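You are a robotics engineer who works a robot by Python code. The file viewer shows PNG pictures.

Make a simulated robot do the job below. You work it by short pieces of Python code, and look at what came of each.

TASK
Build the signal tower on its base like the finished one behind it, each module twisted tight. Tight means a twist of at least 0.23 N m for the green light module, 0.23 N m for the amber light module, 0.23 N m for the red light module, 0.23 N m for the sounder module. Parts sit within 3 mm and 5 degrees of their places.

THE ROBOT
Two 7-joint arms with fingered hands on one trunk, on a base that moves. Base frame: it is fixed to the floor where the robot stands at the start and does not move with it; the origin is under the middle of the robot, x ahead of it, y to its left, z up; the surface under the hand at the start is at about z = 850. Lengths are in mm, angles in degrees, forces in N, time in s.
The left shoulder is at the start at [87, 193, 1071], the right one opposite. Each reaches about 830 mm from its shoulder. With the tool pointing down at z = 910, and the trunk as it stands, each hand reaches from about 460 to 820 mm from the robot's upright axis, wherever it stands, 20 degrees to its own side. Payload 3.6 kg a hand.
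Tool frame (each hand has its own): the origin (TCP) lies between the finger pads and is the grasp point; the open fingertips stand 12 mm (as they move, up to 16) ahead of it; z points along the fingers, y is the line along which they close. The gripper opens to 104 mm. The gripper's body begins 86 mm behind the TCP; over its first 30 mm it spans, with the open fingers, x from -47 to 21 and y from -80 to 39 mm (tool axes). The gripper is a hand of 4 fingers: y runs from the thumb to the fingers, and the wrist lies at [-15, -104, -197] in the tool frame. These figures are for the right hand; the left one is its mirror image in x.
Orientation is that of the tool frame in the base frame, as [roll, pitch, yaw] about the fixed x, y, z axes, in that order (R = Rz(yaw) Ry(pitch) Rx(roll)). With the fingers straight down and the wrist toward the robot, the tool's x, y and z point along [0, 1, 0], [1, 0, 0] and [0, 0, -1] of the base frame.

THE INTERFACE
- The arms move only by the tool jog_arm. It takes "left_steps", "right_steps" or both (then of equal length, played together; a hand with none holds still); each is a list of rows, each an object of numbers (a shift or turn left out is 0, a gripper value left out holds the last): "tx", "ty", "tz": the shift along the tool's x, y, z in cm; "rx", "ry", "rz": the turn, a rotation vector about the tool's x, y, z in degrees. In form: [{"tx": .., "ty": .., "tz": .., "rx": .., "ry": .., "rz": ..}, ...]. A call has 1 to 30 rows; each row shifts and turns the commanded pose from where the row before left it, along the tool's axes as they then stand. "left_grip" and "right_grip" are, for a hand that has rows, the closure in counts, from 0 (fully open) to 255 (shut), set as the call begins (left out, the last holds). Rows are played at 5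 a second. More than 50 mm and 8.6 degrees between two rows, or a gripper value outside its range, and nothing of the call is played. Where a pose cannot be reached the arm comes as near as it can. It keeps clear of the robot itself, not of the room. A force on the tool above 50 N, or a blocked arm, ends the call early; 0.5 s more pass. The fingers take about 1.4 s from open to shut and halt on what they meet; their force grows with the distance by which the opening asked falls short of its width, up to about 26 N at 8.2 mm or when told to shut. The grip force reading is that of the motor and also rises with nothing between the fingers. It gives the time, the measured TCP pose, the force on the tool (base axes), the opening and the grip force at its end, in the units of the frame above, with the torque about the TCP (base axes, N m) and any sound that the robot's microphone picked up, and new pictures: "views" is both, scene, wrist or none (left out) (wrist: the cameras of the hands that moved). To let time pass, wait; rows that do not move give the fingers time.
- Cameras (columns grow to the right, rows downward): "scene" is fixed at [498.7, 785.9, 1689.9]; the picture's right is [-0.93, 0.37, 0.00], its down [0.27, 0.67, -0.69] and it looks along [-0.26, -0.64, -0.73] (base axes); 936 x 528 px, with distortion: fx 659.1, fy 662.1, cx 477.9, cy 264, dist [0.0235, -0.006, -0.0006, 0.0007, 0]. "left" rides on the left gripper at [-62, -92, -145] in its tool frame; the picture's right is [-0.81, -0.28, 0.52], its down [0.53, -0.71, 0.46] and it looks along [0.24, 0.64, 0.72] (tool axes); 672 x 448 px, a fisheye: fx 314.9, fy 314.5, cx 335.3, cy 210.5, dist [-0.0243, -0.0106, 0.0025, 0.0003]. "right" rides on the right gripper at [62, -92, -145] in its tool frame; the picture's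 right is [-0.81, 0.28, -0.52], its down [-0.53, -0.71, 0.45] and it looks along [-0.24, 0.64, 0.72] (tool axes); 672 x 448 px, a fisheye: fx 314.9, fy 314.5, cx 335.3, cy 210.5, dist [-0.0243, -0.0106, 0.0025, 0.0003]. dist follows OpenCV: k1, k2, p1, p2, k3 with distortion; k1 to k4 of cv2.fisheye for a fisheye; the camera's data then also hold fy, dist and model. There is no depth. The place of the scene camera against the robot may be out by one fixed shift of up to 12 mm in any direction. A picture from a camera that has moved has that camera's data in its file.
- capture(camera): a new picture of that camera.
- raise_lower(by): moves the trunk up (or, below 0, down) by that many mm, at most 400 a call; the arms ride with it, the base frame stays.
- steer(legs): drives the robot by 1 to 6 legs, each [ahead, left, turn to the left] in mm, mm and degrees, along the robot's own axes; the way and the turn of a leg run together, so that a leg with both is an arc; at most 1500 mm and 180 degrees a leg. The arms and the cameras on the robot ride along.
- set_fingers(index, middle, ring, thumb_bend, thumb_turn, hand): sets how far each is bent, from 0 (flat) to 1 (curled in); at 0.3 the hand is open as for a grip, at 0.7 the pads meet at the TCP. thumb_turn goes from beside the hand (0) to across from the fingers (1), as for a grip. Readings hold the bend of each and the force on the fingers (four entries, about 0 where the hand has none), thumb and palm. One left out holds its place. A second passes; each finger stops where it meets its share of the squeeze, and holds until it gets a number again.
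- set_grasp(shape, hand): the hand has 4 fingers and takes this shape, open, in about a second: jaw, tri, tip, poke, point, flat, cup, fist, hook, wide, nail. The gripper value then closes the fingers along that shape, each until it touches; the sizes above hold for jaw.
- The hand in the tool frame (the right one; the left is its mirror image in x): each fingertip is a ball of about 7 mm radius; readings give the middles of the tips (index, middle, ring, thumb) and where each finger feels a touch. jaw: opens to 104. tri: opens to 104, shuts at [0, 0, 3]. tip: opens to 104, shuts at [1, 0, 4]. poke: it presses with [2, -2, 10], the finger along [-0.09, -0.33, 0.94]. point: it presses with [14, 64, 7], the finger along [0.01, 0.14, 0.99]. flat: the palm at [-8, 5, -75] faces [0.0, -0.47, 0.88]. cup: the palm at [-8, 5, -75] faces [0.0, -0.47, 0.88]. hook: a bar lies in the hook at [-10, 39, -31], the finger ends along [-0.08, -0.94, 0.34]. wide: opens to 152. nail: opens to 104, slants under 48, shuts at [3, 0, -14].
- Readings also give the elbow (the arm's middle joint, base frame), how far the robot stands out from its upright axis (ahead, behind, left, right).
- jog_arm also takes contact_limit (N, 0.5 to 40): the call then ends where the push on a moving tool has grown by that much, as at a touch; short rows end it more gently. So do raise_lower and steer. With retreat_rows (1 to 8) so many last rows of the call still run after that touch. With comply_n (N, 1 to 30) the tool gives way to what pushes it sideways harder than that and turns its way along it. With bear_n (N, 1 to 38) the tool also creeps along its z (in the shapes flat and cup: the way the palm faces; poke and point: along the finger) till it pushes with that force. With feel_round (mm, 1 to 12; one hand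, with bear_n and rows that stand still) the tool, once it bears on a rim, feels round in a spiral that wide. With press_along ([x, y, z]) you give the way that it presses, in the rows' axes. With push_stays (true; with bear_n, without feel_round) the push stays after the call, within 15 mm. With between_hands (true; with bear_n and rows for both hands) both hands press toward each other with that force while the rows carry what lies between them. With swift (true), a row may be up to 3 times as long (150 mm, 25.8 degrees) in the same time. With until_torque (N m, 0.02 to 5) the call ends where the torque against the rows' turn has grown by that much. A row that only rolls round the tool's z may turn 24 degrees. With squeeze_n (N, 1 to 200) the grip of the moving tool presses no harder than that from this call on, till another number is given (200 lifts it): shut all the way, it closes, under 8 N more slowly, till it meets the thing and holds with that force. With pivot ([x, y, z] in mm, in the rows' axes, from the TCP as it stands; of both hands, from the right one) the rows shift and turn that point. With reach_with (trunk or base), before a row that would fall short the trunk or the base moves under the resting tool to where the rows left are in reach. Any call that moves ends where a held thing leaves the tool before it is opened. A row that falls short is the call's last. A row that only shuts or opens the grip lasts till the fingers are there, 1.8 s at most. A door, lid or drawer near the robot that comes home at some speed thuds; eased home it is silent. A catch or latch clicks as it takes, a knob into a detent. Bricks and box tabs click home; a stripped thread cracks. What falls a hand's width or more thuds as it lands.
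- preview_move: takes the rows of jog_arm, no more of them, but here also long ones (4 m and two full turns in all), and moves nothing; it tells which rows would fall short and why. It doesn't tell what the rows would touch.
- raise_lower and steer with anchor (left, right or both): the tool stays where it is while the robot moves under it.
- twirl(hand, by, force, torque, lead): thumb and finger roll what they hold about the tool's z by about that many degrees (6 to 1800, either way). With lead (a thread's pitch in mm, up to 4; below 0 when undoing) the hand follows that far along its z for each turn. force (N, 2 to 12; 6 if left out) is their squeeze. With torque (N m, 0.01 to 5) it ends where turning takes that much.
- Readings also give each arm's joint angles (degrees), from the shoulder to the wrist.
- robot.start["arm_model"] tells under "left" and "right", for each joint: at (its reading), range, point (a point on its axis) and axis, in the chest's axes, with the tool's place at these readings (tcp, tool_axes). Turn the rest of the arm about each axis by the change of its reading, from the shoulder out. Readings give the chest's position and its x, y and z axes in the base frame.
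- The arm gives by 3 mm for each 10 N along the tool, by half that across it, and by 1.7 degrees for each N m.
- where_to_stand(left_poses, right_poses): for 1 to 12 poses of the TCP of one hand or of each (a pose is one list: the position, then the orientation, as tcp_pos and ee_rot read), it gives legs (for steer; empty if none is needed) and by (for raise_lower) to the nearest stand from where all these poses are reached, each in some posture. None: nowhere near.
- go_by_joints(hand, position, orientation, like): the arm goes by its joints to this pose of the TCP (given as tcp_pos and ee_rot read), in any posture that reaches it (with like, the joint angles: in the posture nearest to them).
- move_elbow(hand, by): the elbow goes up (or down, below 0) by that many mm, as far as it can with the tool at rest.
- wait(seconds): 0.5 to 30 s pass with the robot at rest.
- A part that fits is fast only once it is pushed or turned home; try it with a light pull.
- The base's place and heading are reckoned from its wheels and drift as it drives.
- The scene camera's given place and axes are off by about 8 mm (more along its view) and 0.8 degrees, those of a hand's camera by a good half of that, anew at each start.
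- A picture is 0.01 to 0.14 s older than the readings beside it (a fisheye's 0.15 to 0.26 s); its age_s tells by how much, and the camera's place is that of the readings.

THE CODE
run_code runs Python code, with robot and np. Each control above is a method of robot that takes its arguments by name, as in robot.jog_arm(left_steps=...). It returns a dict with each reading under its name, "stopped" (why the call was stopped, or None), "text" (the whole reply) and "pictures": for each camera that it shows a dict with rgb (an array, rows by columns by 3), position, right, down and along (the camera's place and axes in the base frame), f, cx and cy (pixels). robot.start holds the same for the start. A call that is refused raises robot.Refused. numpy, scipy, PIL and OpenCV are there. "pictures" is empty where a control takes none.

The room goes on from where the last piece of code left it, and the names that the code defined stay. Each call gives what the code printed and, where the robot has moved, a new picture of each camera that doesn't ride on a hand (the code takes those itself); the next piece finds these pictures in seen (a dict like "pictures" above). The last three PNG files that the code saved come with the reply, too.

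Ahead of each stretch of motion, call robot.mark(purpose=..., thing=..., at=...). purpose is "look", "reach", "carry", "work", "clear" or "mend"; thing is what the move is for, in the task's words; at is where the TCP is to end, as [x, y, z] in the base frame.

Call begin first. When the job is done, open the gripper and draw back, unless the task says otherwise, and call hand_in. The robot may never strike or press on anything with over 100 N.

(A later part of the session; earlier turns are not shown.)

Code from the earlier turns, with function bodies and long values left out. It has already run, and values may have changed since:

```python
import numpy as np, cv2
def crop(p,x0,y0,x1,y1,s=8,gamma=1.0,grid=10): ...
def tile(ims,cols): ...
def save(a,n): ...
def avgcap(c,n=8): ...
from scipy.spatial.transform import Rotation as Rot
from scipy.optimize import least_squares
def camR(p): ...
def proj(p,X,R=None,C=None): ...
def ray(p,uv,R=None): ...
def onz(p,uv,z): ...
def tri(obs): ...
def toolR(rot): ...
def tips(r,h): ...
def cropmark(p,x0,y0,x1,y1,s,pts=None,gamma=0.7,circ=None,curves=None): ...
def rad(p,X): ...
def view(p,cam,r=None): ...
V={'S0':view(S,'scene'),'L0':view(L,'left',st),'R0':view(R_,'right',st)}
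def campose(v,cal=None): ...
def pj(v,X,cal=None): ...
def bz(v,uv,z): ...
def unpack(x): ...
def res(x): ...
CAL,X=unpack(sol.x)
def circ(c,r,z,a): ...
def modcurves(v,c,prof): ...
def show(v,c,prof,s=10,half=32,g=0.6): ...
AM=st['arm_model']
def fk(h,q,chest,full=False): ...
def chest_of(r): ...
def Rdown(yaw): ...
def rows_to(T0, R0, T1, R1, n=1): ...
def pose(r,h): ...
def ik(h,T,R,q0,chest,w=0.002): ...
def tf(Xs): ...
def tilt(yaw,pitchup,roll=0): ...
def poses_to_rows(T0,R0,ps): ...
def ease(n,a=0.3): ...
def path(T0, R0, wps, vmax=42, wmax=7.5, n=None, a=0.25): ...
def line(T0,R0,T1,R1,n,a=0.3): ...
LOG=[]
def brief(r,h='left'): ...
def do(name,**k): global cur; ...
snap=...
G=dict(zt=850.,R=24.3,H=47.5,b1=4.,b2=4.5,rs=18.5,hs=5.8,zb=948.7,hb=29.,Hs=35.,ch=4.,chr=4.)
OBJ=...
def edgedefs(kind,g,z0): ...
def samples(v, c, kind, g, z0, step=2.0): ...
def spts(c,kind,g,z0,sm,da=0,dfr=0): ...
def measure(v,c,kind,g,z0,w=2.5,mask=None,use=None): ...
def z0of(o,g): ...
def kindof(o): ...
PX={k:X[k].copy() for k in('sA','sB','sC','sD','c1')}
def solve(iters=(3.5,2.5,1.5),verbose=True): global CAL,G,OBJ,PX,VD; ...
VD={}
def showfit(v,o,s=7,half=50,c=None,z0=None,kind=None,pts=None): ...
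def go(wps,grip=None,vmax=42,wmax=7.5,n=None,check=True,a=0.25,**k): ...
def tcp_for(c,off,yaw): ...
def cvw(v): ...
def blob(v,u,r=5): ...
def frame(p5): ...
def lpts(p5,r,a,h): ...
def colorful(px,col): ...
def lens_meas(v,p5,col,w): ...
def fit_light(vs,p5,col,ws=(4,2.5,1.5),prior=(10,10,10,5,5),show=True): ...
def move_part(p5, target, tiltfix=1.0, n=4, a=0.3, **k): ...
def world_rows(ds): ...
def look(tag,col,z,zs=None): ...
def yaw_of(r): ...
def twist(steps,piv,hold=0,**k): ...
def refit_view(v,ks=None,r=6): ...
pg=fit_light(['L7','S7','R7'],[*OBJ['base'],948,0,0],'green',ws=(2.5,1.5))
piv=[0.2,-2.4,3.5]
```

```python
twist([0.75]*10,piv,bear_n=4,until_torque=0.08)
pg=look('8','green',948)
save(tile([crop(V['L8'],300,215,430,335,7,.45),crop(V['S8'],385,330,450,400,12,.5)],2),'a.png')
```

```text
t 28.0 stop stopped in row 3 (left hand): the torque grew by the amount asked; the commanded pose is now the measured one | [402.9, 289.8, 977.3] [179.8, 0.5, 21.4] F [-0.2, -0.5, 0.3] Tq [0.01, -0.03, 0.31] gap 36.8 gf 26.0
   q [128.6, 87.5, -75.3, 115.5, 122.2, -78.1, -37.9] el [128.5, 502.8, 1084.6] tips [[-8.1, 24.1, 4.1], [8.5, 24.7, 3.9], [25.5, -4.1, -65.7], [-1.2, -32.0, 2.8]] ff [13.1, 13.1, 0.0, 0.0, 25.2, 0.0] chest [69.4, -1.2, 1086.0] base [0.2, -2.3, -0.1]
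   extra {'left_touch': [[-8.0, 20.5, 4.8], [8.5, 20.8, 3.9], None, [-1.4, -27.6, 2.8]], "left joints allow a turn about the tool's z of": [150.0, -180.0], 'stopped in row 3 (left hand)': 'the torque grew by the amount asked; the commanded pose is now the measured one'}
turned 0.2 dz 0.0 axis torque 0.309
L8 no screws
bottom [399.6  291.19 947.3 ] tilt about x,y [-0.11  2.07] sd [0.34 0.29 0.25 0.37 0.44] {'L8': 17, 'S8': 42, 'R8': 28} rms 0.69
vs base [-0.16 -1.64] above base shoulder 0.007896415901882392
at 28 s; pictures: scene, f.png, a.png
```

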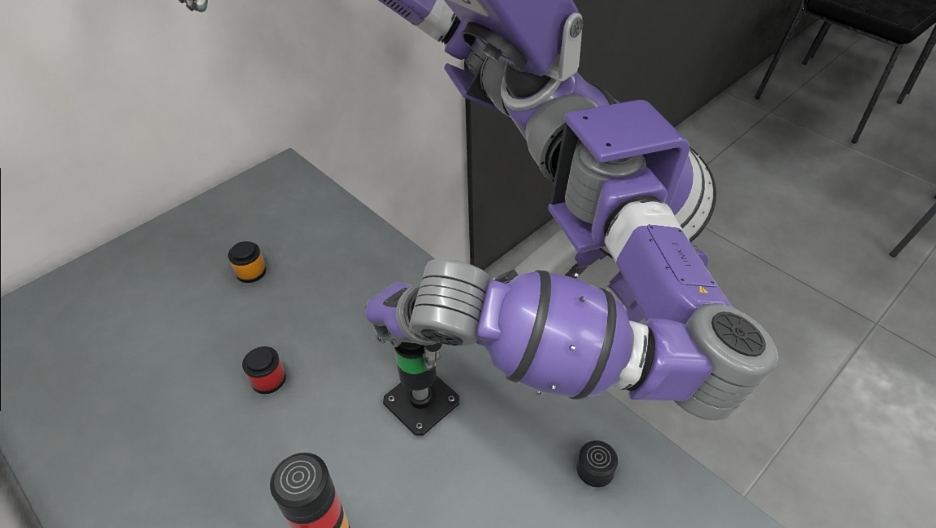

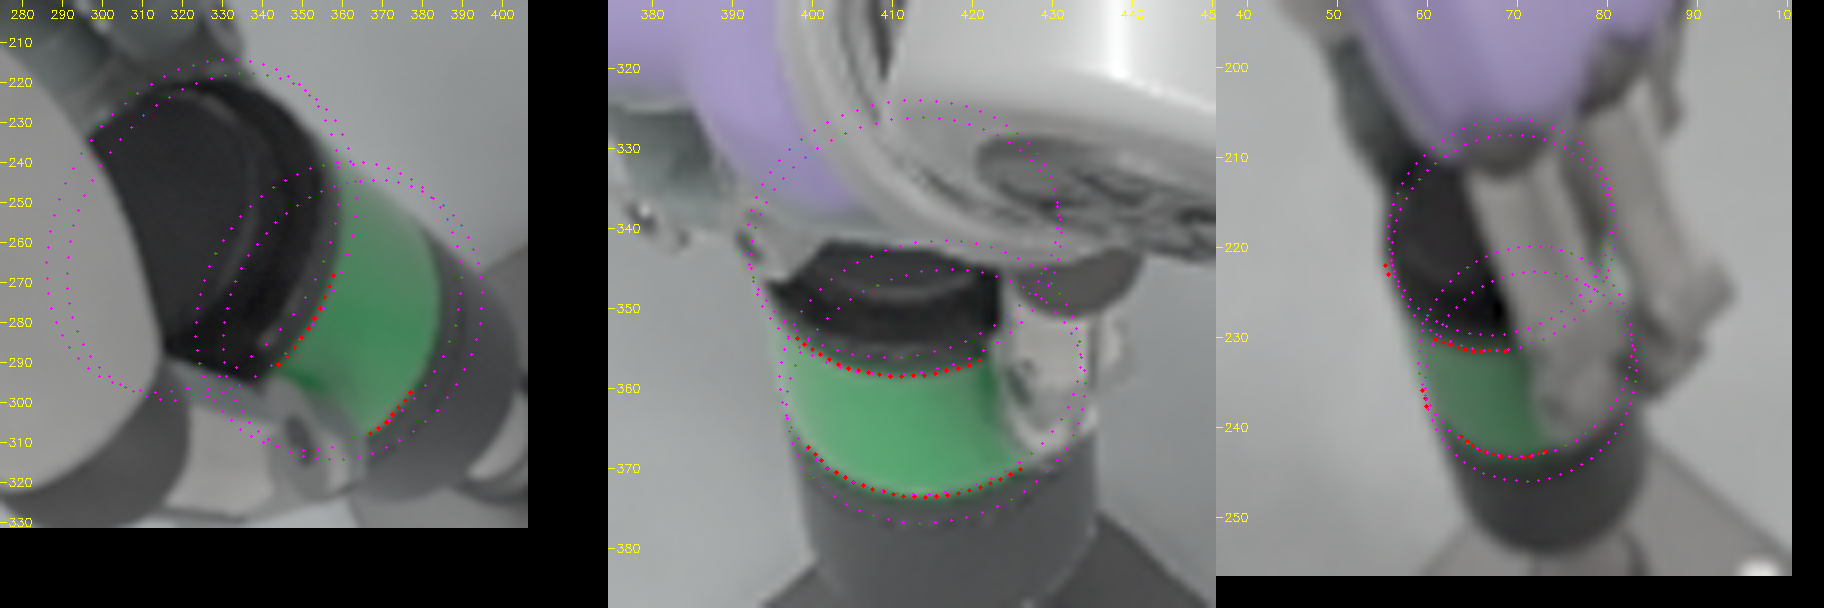

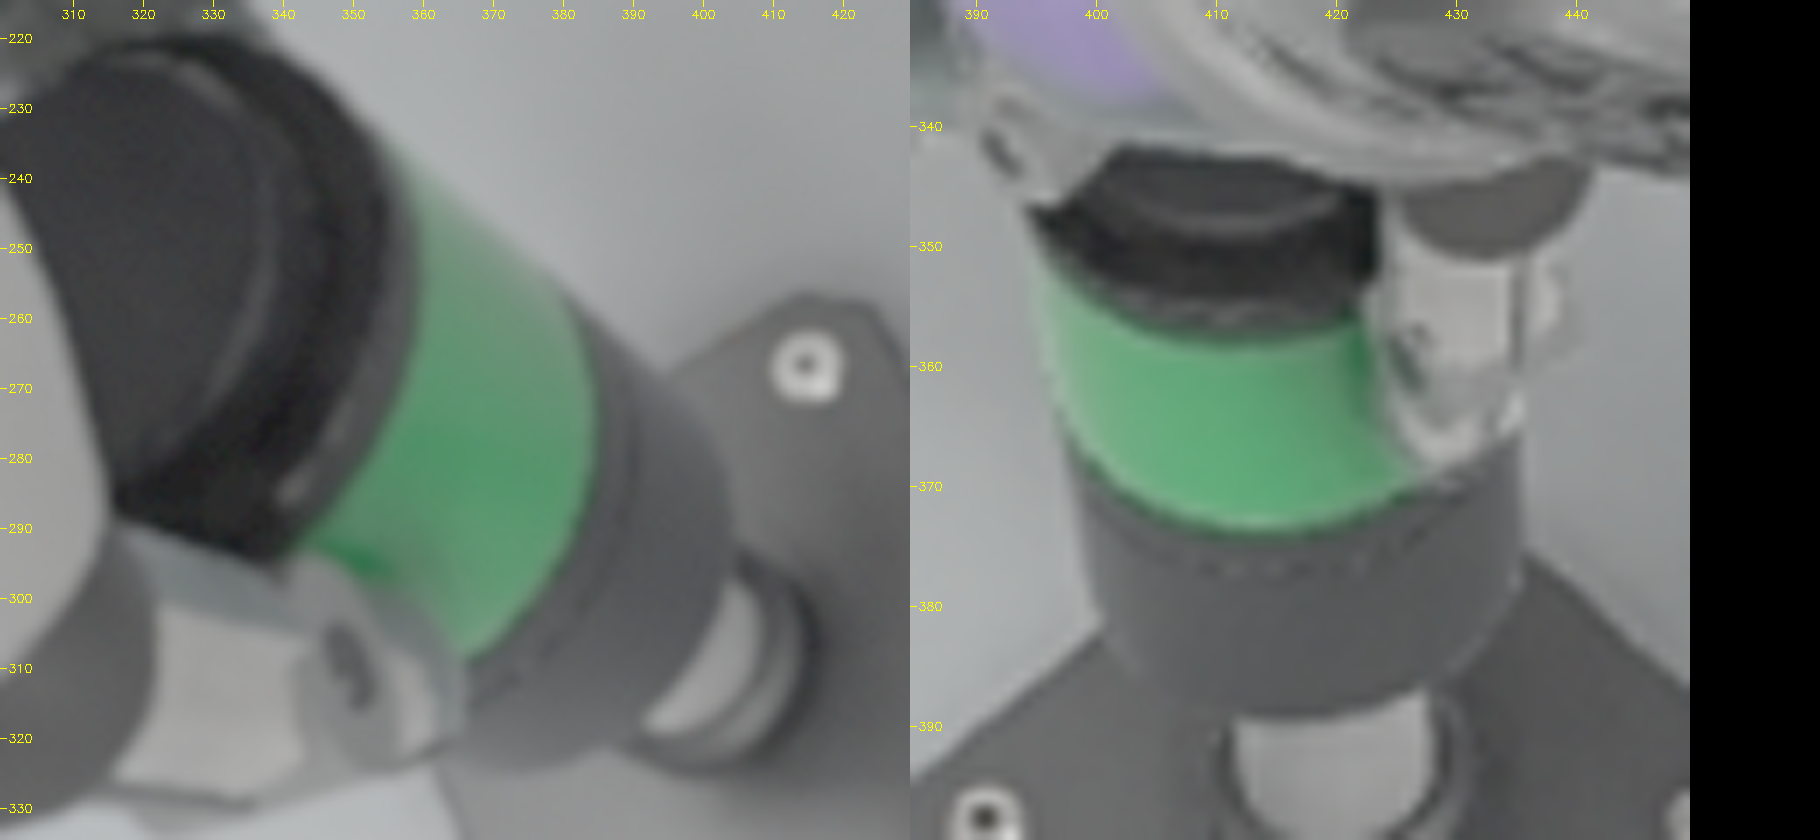

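```python
T,R=pose(cur,'left'); y=yaw_of(cur)
robot.mark(purpose='clear',thing='green light module',at=[T[0],T[1],1025])
do('jog_arm',left_steps=[dict(tx=0.)],left_grip=45)
am=tcp_for(OBJ['amber'],[0,-2.2],62)
robot.mark(purpose='reach',thing='amber light module',at=[am[0],am[1],945])
go([[T[0],T[1],1020,y],[450,215,1040,35],[560,10,985,56],[am[0],am[1],945,62]])
snap('9')
def fit_xy(vs,o,kind,z0=None,ws=(4,2.5,1.5),masks={}):
    c=OBJ[o].copy(); z0=G['zt'] if z0 is None else z0
    for w in ws:
        Ms=[(v,)+measure(V[v],c,kind,G,z0,w,masks.get(v)) for v in vs]
        f=lambda c:np.concatenate([((pj(V[v],spts(c,kind,G,z0,sm))-u)*n).sum(1) for v,sm,u,n in Ms])
        s=least_squares(f,c,loss='soft_l1',f_scale=.5); c=s.x
    print(o,vs,c,'moved',c-OBJ[o],'n',len(s.fun),'rms',np.sqrt(np.mean(s.fun**2)).round(2)); return c
ca=fit_xy(['L9'],'amber','light')
pg=fit_light(['S9','R9'],[*OBJ['base'],948,0,0],'green',ws=(2.5,1.5)); print(pg[:2]-OBJ['base'],pg[2]-G['zb'])
save(tile([cv2.resize(V['L9']['rgb'],None,fx=1.4,fy=1.4),showfit('L9','amber',6,52,c=ca)],2),'a.png')
```

```text
t 29.5 stop None | [402.9, 289.8, 977.2] [179.7, 0.6, 20.9] F [0.9, -0.1, -1.0] Tq [-0.01, -0.01, -0.04] gap 86.4 gf 0.0
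   q [128.6, 87.3, -75.3, 115.2, 122.4, -78.3, -38.5] el [126.3, 503.1, 1083.7] tips [[-9.5, 50.4, 4.1], [9.9, 49.3, 4.1], [24.7, -6.2, -56.0], [-0.1, -50.8, 3.4]] ff [0.0, 0.0, 0.0, 0.0, 0.0, 0.0] chest [69.4, -1.2, 1086.0] base [0.2, -2.3, -0.1]
   extra {'left_mean force': [-0.05, 0.07, 0.22], 'right_mean force': [-0.04, -0.12, -0.08], "left joints allow a turn about the tool's z of": [150.0, -180.0]}
14 rows
t 32.8 stop None | [591.2, -50.8, 947.5] [180.0, 0.2, 62.0] F [-0.3, -0.3, -0.1] Tq [0.01, 0.0, 0.0] gap 86.5 gf 0.1
   q [132.5, 20.4, -88.7, 90.8, 71.9, -67.4, 47.3] el [384.7, 269.6, 1116.5] tips [[-9.5, 50.4, 4.1], [9.9, 49.3, 4.1], [24.7, -6.2, -56.0], [-0.1, -50.8, 3.4]] ff [0.0, 0.0, 0.0, 0.1, 0.0, 0.1] chest [69.3, -1.1, 1085.8] base [0.2, -2.3, -0.1]
   extra {"left joints allow a turn about the tool's z of": [90.0, -110.0]}
amber ['L9'] [590.72 -48.88] moved [1.12 0.14] n 124 rms 0.41
bottom [399.3  291.97 947.44] tilt about x,y [-0.4   0.54] sd [0.32 0.28 0.17 0.36 0.47] {'S9': 65, 'R9': 56} rms 0.32
[-0.46 -0.86] 0.14485677197330915
at 33 s; pictures: scene, f.png, a.png
```

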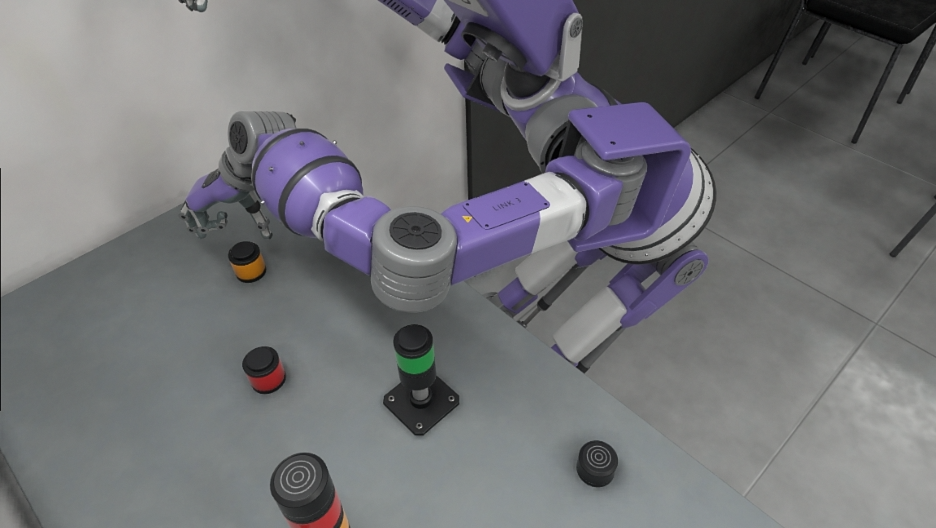

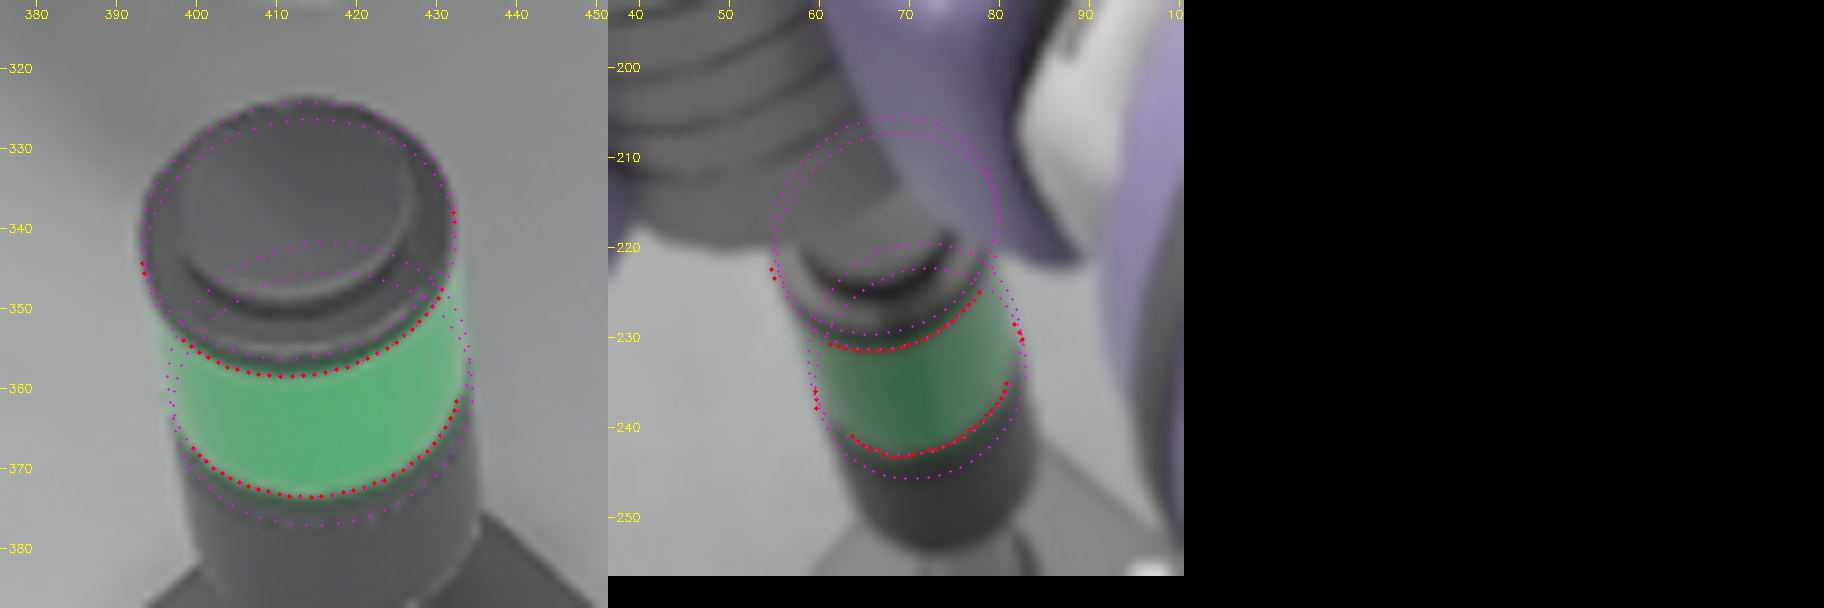

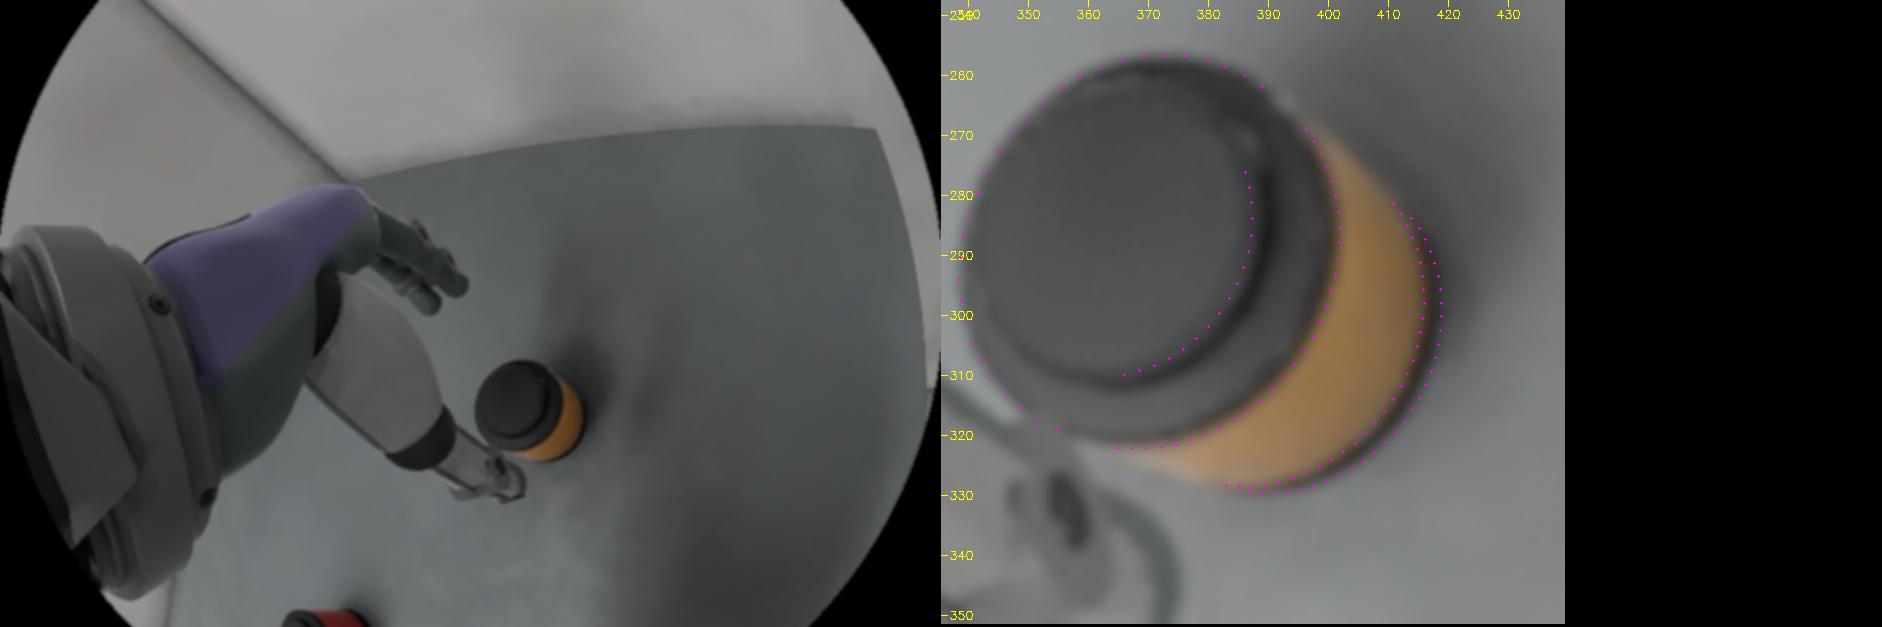

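```python
def skel(r,q=None):
    q=np.array(r['left_joint angles']) if q is None else q
    return fk('left',q,chest_of(r),True)
def ring(c,ax,r,n=40):
    ax=ax/np.linalg.norm(ax); u=np.cross(ax,[0.1,0.2,1]); u/=np.linalg.norm(u); w=np.cross(ax,u); a=np.linspace(0,2*np.pi,n)
    return c+r*(np.outer(np.cos(a),u)+np.outer(np.sin(a),w))
p,Rt,pts,axs=skel(cur); print(pts,axs)
def armcurves(r):
    p,Rt,pts,axs=skel(r); el=pts[3]; cs=[ring(el+axs[3]*s,axs[3],43) for s in(-55,55)]
    fa=(pts[5]-pts[4]); fa/=np.linalg.norm(fa)
    cs+=[ring(pts[4]+fa*s,fa,rr) for s,rr in((50,55),(90,62),(130,55))]
    cs+=[ring(pts[5]+axs[5]*s,axs[5],35) for s in(-40,40)]
    cs+=[np.linspace(pts[i],pts[i+1],20) for i in range(1,6)]
    return cs
cs=armcurves(cur)
a=cropmark(V['S9'],170,90,600,400,3,curves=[pj(V['S9'],c) for c in cs],gamma=.9)
b=cropmark(V['R9'],0,100,400,448,3,curves=[pj(V['R9'],c) for c in cs],gamma=.8)
save(a,'a.png'); save(b,'b.png')
```

```text
[[  85.87  123.5  1074.59]
 [  85.87  191.5  1074.58]
 [ 172.63  224.14 1087.5 ]
 [ 385.07  272.94 1119.7 ]
 [ 442.48  195.99 1130.3 ]
 [ 506.83   11.53 1144.46]
 [ 535.92   -4.13 1100.46]] [[ 0.   -1.    0.  ]
 [-0.15  0.    0.99]
 [-0.93 -0.35 -0.14]
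 [ 0.15 -0.02 -0.99]
 [-0.33  0.94 -0.07]
 [-0.84 -0.33 -0.44]
 [-0.53  0.28  0.8 ]]
at 33 s; pictures: a.png, b.png
```

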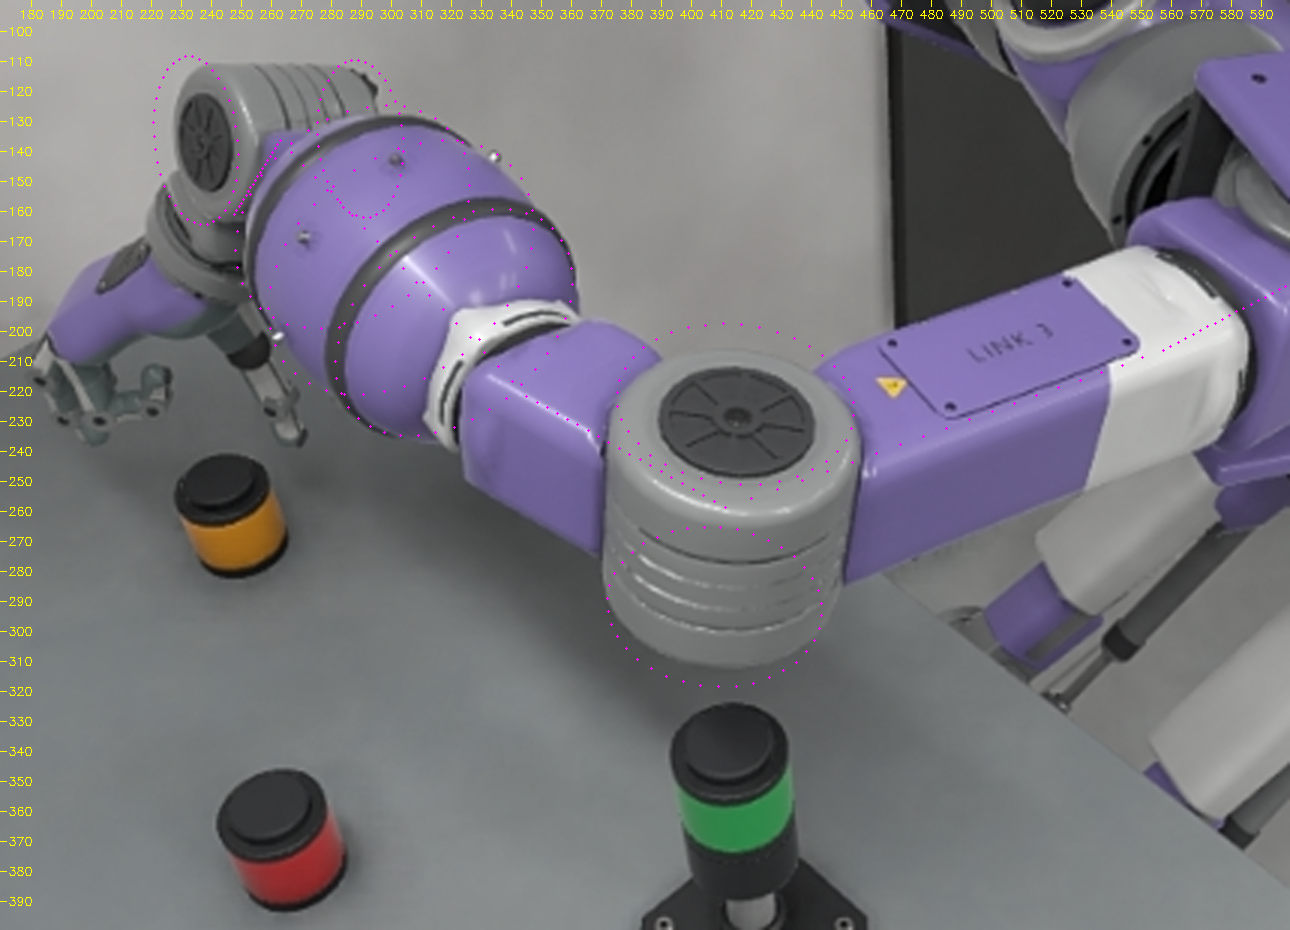

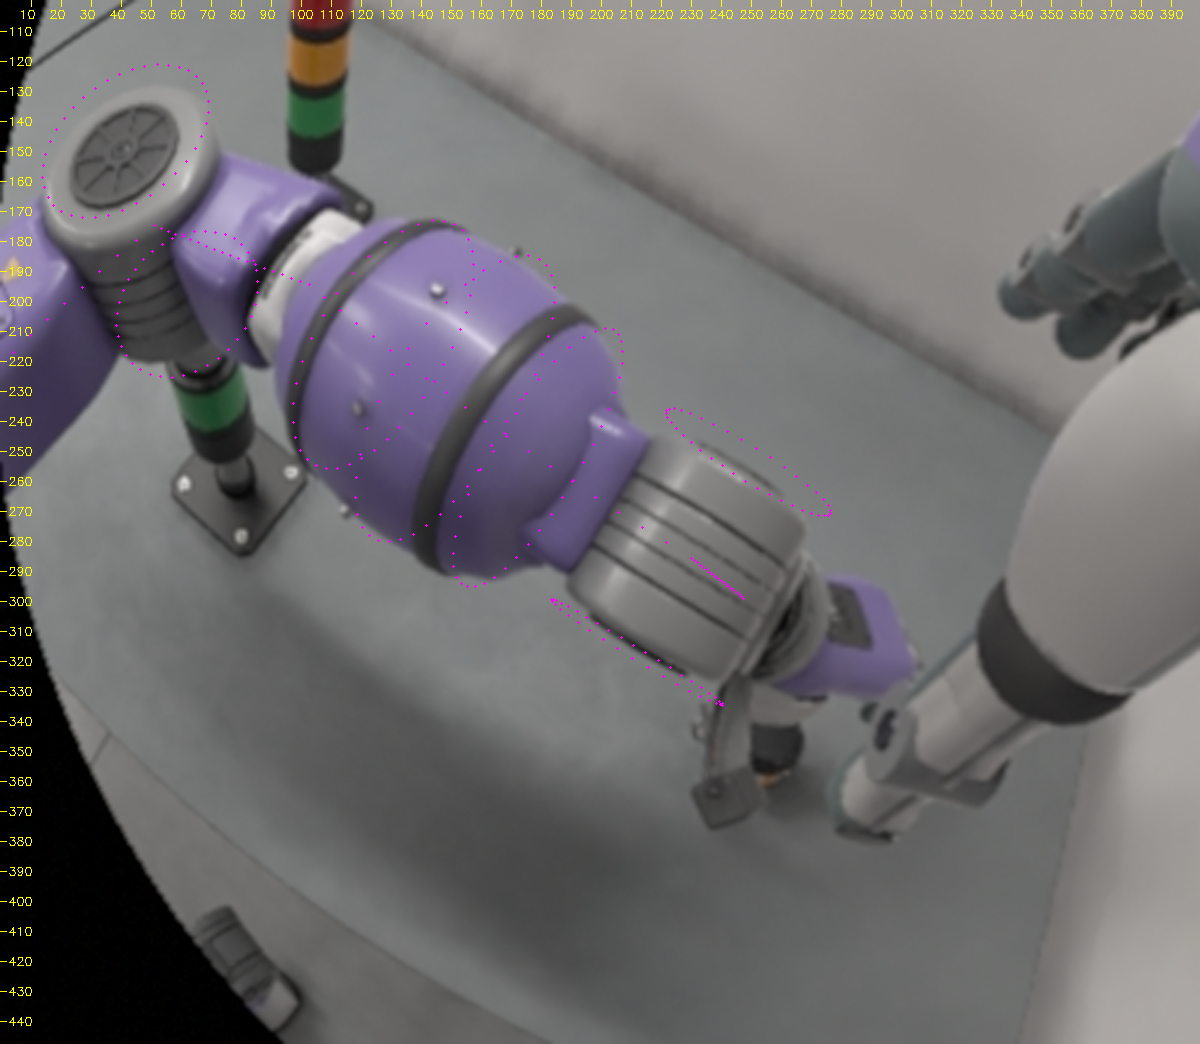

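```python
LO=np.array(AM['left']['range'])[:,0]; HI=np.array(AM['left']['range'])[:,1]
def ikstep(q,T,R,chest,it=12):
    q=q.copy()
    for i in range(it):
        p,Rt,pts,axs=fk('left',q,chest,True)
        e=np.r_[(T-p)/300,Rot.from_matrix(R@Rt.T).as_rotvec()]
        if np.linalg.norm(e)<1e-5: break
        J=np.vstack([np.cross(axs,p-pts).T/300,axs.T]); free=np.ones(7,bool)
        for k in range(3):
            dq=np.zeros(7); dq[free]=np.degrees(np.linalg.pinv(J[:,free])@e)
            bad=free&(((q+dq>HI)&(q>=HI-1e-6))|((q+dq<LO)&(q<=LO+1e-6)))
            if not bad.any(): break
            free&=~bad
        dq*=min(1,10/np.abs(dq).max()); q=np.clip(q+dq,LO,HI)
    return q,np.linalg.norm(e)*300
def body(q,chest):
    p,Rt,pts,axs=fk('left',q,chest,True); el=pts[3]; fa=pts[5]-pts[4]; fa/=np.linalg.norm(fa); S=[]
    for s in np.linspace(0,1,7): S.append((pts[2]+(el-pts[2])*s,45))
    for s in(-12,12): S.append((el+axs[3]*s,54))
    for s in(.33,.66,1): S.append((el+(pts[4]-el)*s,45))
    for s,r in((60,58),(90,66),(120,58)): S.append((pts[4]+fa*s,r))
    S.append((pts[5],50)); S.append((pts[6],50)); S.append((p+Rt@[8,-35,-110],48)); S.append((p+Rt@[-62,-92,-145],25))
    return S,el
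def clear(q,chest,towers):
    S,el=body(q,chest); out=[]
    for c,top in towers:
        out.append(min(np.hypot(max(np.hypot(*(x[:2]-c))-25,0),max(x[2]-top,0))-r for x,r in S))
    return np.array(out),el
def simulate(q,ps,chest,towers,verbose=False):
    worst=np.full(len(towers),1e9); err=0
    for T,R in ps:
        q,e=ikstep(q,T,R,chest); c,el=clear(q,chest,towers); worst=np.minimum(worst,c); err=max(err,e)
        if verbose: print(T.round(),q.round(),el.round(),c.round(),round(e,1))
    return q,worst,el,err
SM=(np.array([556,490.]),1130)
T,R=pose(cur,'left'); q0=np.array(cur['left_joint angles']); ch=chest_of(cur)
# check of the model against the moves so far
for i in range(1,len(LOG)):
    nm,k,r=LOG[i]; r0=LOG[i-1][2]
    if nm=='jog_arm' and len(k['left_steps'])>4 and 'pivot' not in k:
        Tt,Rt=pose(r0,'left'); pp=[]
        for w in k['left_steps']:
            Tt=Tt+Rt@np.array([w.get(a,0) for a in('tx','ty','tz')])*10; Rt=Rt@Rot.from_rotvec(np.radians([w.get(a,0) for a in('rx','ry','rz')])).as_matrix(); pp.append((Tt,Rt))
        q,w,el,err=simulate(np.array(r0['left_joint angles']),pp,chest_of(r),[(OBJ['base'],953 if i<10 else 1000.5)]); print(i,'pred',el.round(),'real',r['left_elbow'],w.round())
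am=tcp_for(ca,[0,-2.2],62)
print(simulate(q0,path(T,R,[[am[0],am[1],879,62]]),ch,[(OBJ['base'],1000.5),SM],True))
```

```text
1 pred [ 393.  137. 1102.] real [392.9, 137.1, 1106.4] [86.]
2 pred [ 395.  129. 1065.] real [394.7, 130.6, 1072.0] [118.]
4 pred [ 156.  495. 1106.] real [157.6, 497.1, 1104.3] [111.]
6 pred [ 147.  498. 1095.] real [151.5, 496.9, 1099.5] [81.]
11 pred [ 385.  274. 1119.] real [384.7, 269.6, 1116.5] [48.]
[592. -50. 913.] [130.  21. -91.  92.  68. -65.  49.] [ 386.  275. 1103.] [ 36. 194.] 0.0
[593. -50. 879.] [126.  21. -93.  92.  64. -62.  51.] [ 388.  276. 1086.] [ 19. 193.] 0.0
(array([126.43,  20.91, -92.85,  92.27,  64.33, -62.17,  50.77]), array([ 19.16, 193.04]), array([ 387.51,  275.64, 1085.64]), np.float64(3.318400899174766e-07))
at 33 s; pictures: none, as the robot has not moved
```

```python
def chest_up(d):
    cp,cR=ch; ang=np.degrees(np.arcsin(cR[0,2]))-0.052*d
    return cp+[-0.18*d,0,d],Rot.from_euler('y',ang,degrees=True).as_matrix()
def elbow_up(q,T,R,chest,dz):
    z0=fk('left',q,chest,True)[2][3][2]
    for i in range(200):
        p,Rt,pts,axs=fk('left',q,chest,True); 
        if abs(pts[3][2]-z0-dz)<1: break
        J=np.vstack([np.cross(axs,p-pts).T/300,axs.T]); nv=np.linalg.svd(J)[2][-1]
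        d=sum(nv[j]*np.cross(axs[j],pts[3]-pts[j])[2] for j in range(3))
        q,_=ikstep(np.clip(q+nv*np.sign(d*(z0+dz-pts[3][2]))*.7,LO,HI),T,R,chest)
    return q
B=OBJ['base']; rd=OBJ['red']; sn=OBJ['snd']
def P_(w): return np.array(w[:3],float),Rdown(w[3])
def seqsim(q,chest,ry=110,sy=90):
    out=[]; st_=[*T,62]
    legs=[('amber dn',[[am[0],am[1],879,62]],1000.5),('carry',[[590,-50,940,62],[560,30,1020,72],[470,190,1055,95],[403,293,1045,115]],1000.5),('twist',[[403,293,1026,115],[403,293,1026,20]],900),
      ('to red',[[403,293,1070,20],[470,240,1080,50],[580,185,1000,ry-10],[*rd,879,ry]],1048),('carry',[[*rd,960,ry],[560,195,1060,ry],[480,245,1105,110],[403,293,1093,110]],1048),('twist',[[403,293,1074,110],[403,293,1074,15]],900),
      ('to snd',[[403,293,1120,15],[340,360,1125,35],[235,460,1000,sy-10],[*sn,870,sy]],1095),('carry',[[*sn,960,sy],[260,430,1090,sy],[330,360,1140,100],[403,293,1130,105]],1095),('twist',[[403,293,1112,105],[403,293,1112,10]],900)]
    for nm,w,top in legs:
        q,wo,el,err=simulate(q,path(*P_(st_),w),chest,[(B,top),SM]); st_=w[-1]
        print('  ',nm.ljust(9),wo.round(),'el',el.round(),'q',q.round(),'err',round(err,1))
for up,de,ry in((0,40,110),(0,100,110),(100,0,110),(100,50,110),(100,50,130),(100,50,70),(180,0,110)):
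    c2=chest_up(up); q=q0.copy()
    for d in np.linspace(0,up,6): q,_=ikstep(q,T,R,chest_up(d))
    q=elbow_up(q,T,R,c2,de); print('trunk',up,'elbow',de,'red yaw',ry); seqsim(q,c2,ry)
```

```text
trunk 0 elbow 40 red yaw 110
   amber dn  [ 62. 197.] el [ 385.  269. 1128.] q [ 136.   20. -105.   92.   70.  -54.   55.] err 0.0
   carry     [ 66. 194.] el [ 155.  490. 1140.] q [ 170.   78.  -99.  135.   86. -102.   77.] err 0.0
   twist     [188. 137.] el [ 137.  499. 1107.] q [ 163.   84. -103.  111.  127.  -83.  -38.] err 0.0
   to red    [ 12. 139.] el [ 325.  371. 1169.] q [ 149.   39. -123.  106.   65.  -67.   93.] err 0.0
   carry     [ 19. 173.] el [ 162.  485. 1153.] q [ 170.   75.  -91.  128.   91. -105.   69.] err 0.0
   twist     [236. 150.] el [ 159.  492. 1125.] q [159.  79. -93. 104. 131. -91. -39.] err 0.0
   to snd    [ 50. 154.] el [-154.  386. 1020.] q [137. 147. -93. 132.  95. -64. -17.] err 0.0
   carry     [ 97. 224.] el [  61.  436. 1269.] q [ 49. 127.  20. 122. 110. -74.  54.] err 0.0
   twist     [274. 167.] el [ 138.  470. 1208.] q [ 22. 114.  36.  97. 148. -87. -55.] err 0.0
trunk 0 elbow 100 red yaw 110
   amber dn  [131. 229.] el [ 372.  240. 1193.] q [ 150.   13. -124.   92.   81.  -38.   60.] err 0.0
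   carry     [107. 206.] el [ 155.  490. 1140.] q [ 170.   78.  -99.  135.   86. -102.   77.] err 0.0
   twist     [188. 137.] el [ 137.  499. 1107.] q [ 163.   84. -103.  111.  127.  -83.  -38.] err 0.0
   to red    [ 12. 139.] el [ 325.  371. 1169.] q [ 149.   39. -123.  106.   65.  -67.   93.] err 0.0
   carry     [ 19. 173.] el [ 162.  485. 1153.] q [ 170.   75.  -91.  128.   91. -105.   69.] err 0.0
   twist     [236. 150.] el [ 159.  492. 1125.] q [159.  79. -93. 104. 131. -91. -39.] err 0.0
   to snd    [ 50. 154.] el [-154.  386. 1020.] q [137. 147. -93. 132.  95. -64. -17.] err 0.0
   carry     [ 97. 224.] el [  61.  436. 1269.] q [ 49. 127.  20. 122. 110. -74.  54.] err 0.0
   twist     [274. 167.] el [ 138.  470. 1208.] q [ 22. 114.  36.  97. 148. -87. -55.] err 0.0
trunk 100 elbow 0 red yaw 110
   amber dn  [ 72. 211.] el [ 372.  261. 1137.] q [112.  18. -99.  84.  56. -52.  52.] err 0.0
   carry     [ 77. 192.] el [ 138.  496. 1197.] q [137.  82. -93. 142.  67. -93.  82.] err 0.0
   twist     [188. 137.] el [ 114.  501. 1185.] q [134.  87. -97. 114. 120. -70. -46.] err 0.0
   to red    [  9. 139.] el [ 326.  371. 1170.] q [ 120.   40. -109.   98.   48.  -68.   93.] err 0.0
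   carry     [ 16. 170.] el [ 134.  496. 1214.] q [151.  81. -97. 138.  76. -94.  73.] err 0.0
   twist     [236. 150.] el [ 129.  498. 1200.] q [ 146.   83. -101.  110.  125.  -78.  -48.] err 0.0
   to snd    [ 50. 154.] el [-157.  384. 1074.] q [ 140.  147. -115.  127.   79.  -55.  -19.] err 0.0
   carry     [ 97. 224.] el [ 154.  493. 1194.] q [ 119.   79.  -54.  134.   80. -102.   64.] err 0.0
   twist     [274. 167.] el [ 158.  492. 1181.] q [112.  78. -56. 105. 124. -91. -46.] err 0.0
trunk 100 elbow 50 red yaw 110
   amber dn  [120. 223.] el [ 377.  247. 1184.] q [ 123.   15. -114.   84.   62.  -42.   60.] err 0.0
   carry     [107. 206.] el [ 133.  496. 1215.] q [ 161.   81. -117.  142.   68.  -90.   83.] err 0.0
   twist     [188. 137.] el [ 113.  501. 1193.] q [ 158.   86. -122.  114.  121.  -69.  -47.] err 0.0
   to red    [ 36. 139.] el [ 338.  343. 1230.] q [ 134.   33. -131.   98.   55.  -57.  103.] err 0.0
   carry     [ 43. 188.] el [ 127.  495. 1228.] q [ 170.   81. -116.  138.   77.  -91.   74.] err 0.0
   twist     [236. 150.] el [ 125.  498. 1212.] q [ 164.   83. -121.  110.  127.  -76.  -49.] err 0.0
   to snd    [ 50. 154.] el [-157.  384. 1074.] q [ 140.  147. -115.  127.   79.  -55.  -19.] err 0.0
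   carry     [ 97. 224.] el [ 154.  493. 1194.] q [ 119.   79.  -54.  134.   80. -102.   64.] err 0.0
   twist     [274. 167.] el [ 158.  492. 1181.] q [112.  78. -56. 105. 124. -91. -46.] err 0.0
trunk 100 elbow 50 red yaw 130
   amber dn  [120. 223.] el [ 377.  247. 1184.] q [ 123.   15. -114.   84.   62.  -42.   60.] err 0.0
   carry     [107. 206.] el [ 133.  496. 1215.] q [ 161.   81. -117.  142.   68.  -90.   83.] err 0.0
   twist     [188. 137.] el [ 113.  501. 1193.] q [ 158.   86. -122.  114.  121.  -69.  -47.] err 0.0
   to red    [ 46. 139.] el [ 354.  309. 1233.] q [ 134.   26. -131.   93.   64.  -67.  118.] err 0.0
   carry     [ 67. 208.] el [ 127.  495. 1228.] q [ 170.   81. -116.  138.   77.  -91.   74.] err 0.0
   twist     [236. 150.] el [ 125.  498. 1212.] q [ 164.   83. -121.  110.  127.  -76.  -49.] err 0.0
   to snd    [ 50. 154.] el [-157.  384. 1074.] q [ 140.  147. -115.  127.   79.  -55.  -19.] err 0.0
   carry     [ 97. 224.] el [ 154.  493. 1194.] q [ 119.   79.  -54.  134.   80. -102.   64.] err 0.0
   twist     [274. 167.] el [ 158.  492. 1181.] q [112.  78. -56. 105. 124. -91. -46.] err 0.0
trunk 100 elbow 50 red yaw 70
   amber dn  [120. 223.] el [ 377.  247. 1184.] q [ 123.   15. -114.   84.   62.  -42.   60.] err 0.0
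   carry     [107. 206.] el [ 133.  496. 1215.] q [ 161.   81. -117.  142.   68.  -90.   83.] err 0.0
   twist     [188. 137.] el [ 113.  501. 1193.] q [ 158.   86. -122.  114.  121.  -69.  -47.] err 0.0
   to red    [ 19. 138.] el [ 311.  385. 1222.] q [ 134.   42. -131.   95.   66.  -29.   52.] err 0.0
   carry     [ 25. 139.] el [ 127.  495. 1228.] q [ 170.   81. -116.  138.   77.  -91.   74.] err 0.0
   twist     [236. 150.] el [ 125.  498. 1212.] q [ 164.   83. -121.  110.  127.  -76.  -49.] err 0.0
   to snd    [ 50. 154.] el [-157.  384. 1074.] q [ 140.  147. -115.  127.   79.  -55.  -19.] err 0.0
   carry     [ 97. 224.] el [ 154.  493. 1194.] q [ 119.   79.  -54.  134.   80. -102.   64.] err 0.0
   twist     [274. 167.] el [ 158.  492. 1181.] q [112.  78. -56. 105. 124. -91. -46.] err 0.0
trunk 180 elbow 0 red yaw 110
   amber dn  [118. 241.] el [ 354.  237. 1177.] q [ 101.   13. -103.   72.   52.  -42.   51.] err 0.0
   carry     [107. 206.] el [ 131.  495. 1261.] q [ 121.   81. -101.  141.   50.  -84.   88.] err 0.0
   twist     [188. 137.] el [ 113.  499. 1257.] q [ 120.   85. -102.  111.  117.  -58.  -53.] err 0.0
   to red    [ 19. 139.] el [ 319.  350. 1199.] q [ 104.   35. -108.   87.   41.  -62.   94.] err 0.0
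   carry     [ 26. 184.] el [ 120.  498. 1272.] q [ 132.   83. -100.  140.   61.  -85.   78.] err 0.0
   twist     [236. 150.] el [ 119.  498. 1267.] q [ 129.   83. -103.  110.  121.  -67.  -55.] err 0.0
   to snd    [ 50. 154.] el [-151.  397. 1142.] q [ 139.  143. -132.  119.   72.  -42.  -20.] err 0.0
   carry     [ 97. 224.] el [ 116.  499. 1271.] q [123.  84. -82. 138.  68. -87.  69.] err 0.0
   twist     [274. 167.] el [ 131.  496. 1266.] q [119.  81. -85. 107. 123. -77. -56.] err 0.0
at 33 s; pictures: none, as the robot has not moved
```

```python
robot.mark(purpose='reach',thing='amber light module',at=[am[0],am[1],879])
do('move_elbow',hand='left',by=50)
snap('10',('left',)); ca=fit_xy(['L10'],'amber','light'); am=tcp_for(ca,[0,-2.2],62)
assert np.linalg.norm(ca-OBJ['amber'])<4 and cur['left_elbow'][2]>1145
go([[am[0],am[1],912,62],[am[0],am[1],879,62]],vmax=18)
snap('11',('left',)); c2=fit_xy(['L11'],'amber','light',masks={'L11':lambda u:(u[:,0]>330)&(u[:,1]<305)})
T,R=pose(cur,'left'); o=R.T@np.r_[c2-T[:2],0]; print('in tool',o)
if abs(o[0])<3 and abs(o[1]+2.2)<3.5:
    do('jog_arm',left_steps=[dict(tx=0.)],left_grip=255)
snap('12',('left',))
save(tile([showfit('L11','amber',6,70,c=c2),showfit('L12','amber',6,70,c=c2)],2),'a.png')
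```

```text
t 33.9 stop None | [591.4, -50.9, 947.3] [-180.0, 0.3, 61.8] F [0.7, 0.0, -0.9] Tq [0.0, -0.02, -0.01] gap 86.5 gf 0.0
   q [144.3, 19.1, -104.6, 90.9, 81.4, -55.6, 50.4] el [373.1, 270.2, 1176.5] tips [[-9.5, 50.4, 4.1], [9.9, 49.3, 4.1], [24.7, -6.2, -56.0], [-0.1, -50.8, 3.4]] ff [0.0, 0.0, 0.1, 0.1, 0.1, 0.1] chest [69.7, -1.1, 1085.8] base [0.2, -2.3, -0.1]
amber ['L10'] [590.28 -48.59] moved [0.68 0.43] n 125 rms 0.39
5 rows
t 35.2 stop None | [592.0, -48.5, 877.4] [-179.9, -0.2, 62.4] F [-0.5, 0.1, 0.4] Tq [0.01, -0.01, 0.0] gap 86.5 gf 0.0
   q [137.2, 18.5, -108.3, 92.2, 71.1, -51.5, 56.9] el [384.6, 264.1, 1139.7] tips [[-9.5, 50.4, 4.1], [9.9, 49.3, 4.1], [24.7, -6.2, -56.0], [-0.1, -50.8, 3.4]] ff [0.0, 0.0, 0.0, 0.0, 0.0, 0.0] chest [69.3, 0.3, 1088.7] base [0.2, -2.3, -0.1]
   extra {"left joints allow a turn about the tool's z of": [90.0, -110.0]}
amber ['L11'] [587.29 -47.82] moved [-2.3  1.2] n 59 rms 0.55
in tool [-1.57 -4.49  0.  ]
t 37.3 stop None | [591.9, -48.3, 877.4] [-179.9, -0.2, 62.4] F [0.3, -1.1, -0.6] Tq [-0.01, 0.0, -0.02] gap 42.9 gf 25.4
   q [137.2, 18.5, -108.4, 92.2, 71.1, -51.5, 56.9] el [383.7, 267.0, 1139.0] tips [[-8.8, 27.6, 4.1], [9.8, 26.9, 4.1], [25.7, -8.1, -57.1], [-0.1, -31.3, 3.1]] ff [6.2, 5.8, 0.1, 0.1, 12.1, 0.0] chest [69.3, 0.3, 1088.7] base [0.2, -2.3, -0.1]
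   extra {'left_mean force': [0.09, 0.08, -0.09], 'left_touch': [[-7.7, 22.0, 4.1], [6.8, 21.6, 3.7], None, [-1.1, -25.6, 3.3]], 'right_mean force': [-0.06, 0.03, 0.05], "left joints allow a turn about the tool's z of": [90.0, -110.0]}
at 37 s; pictures: scene, a.png
```

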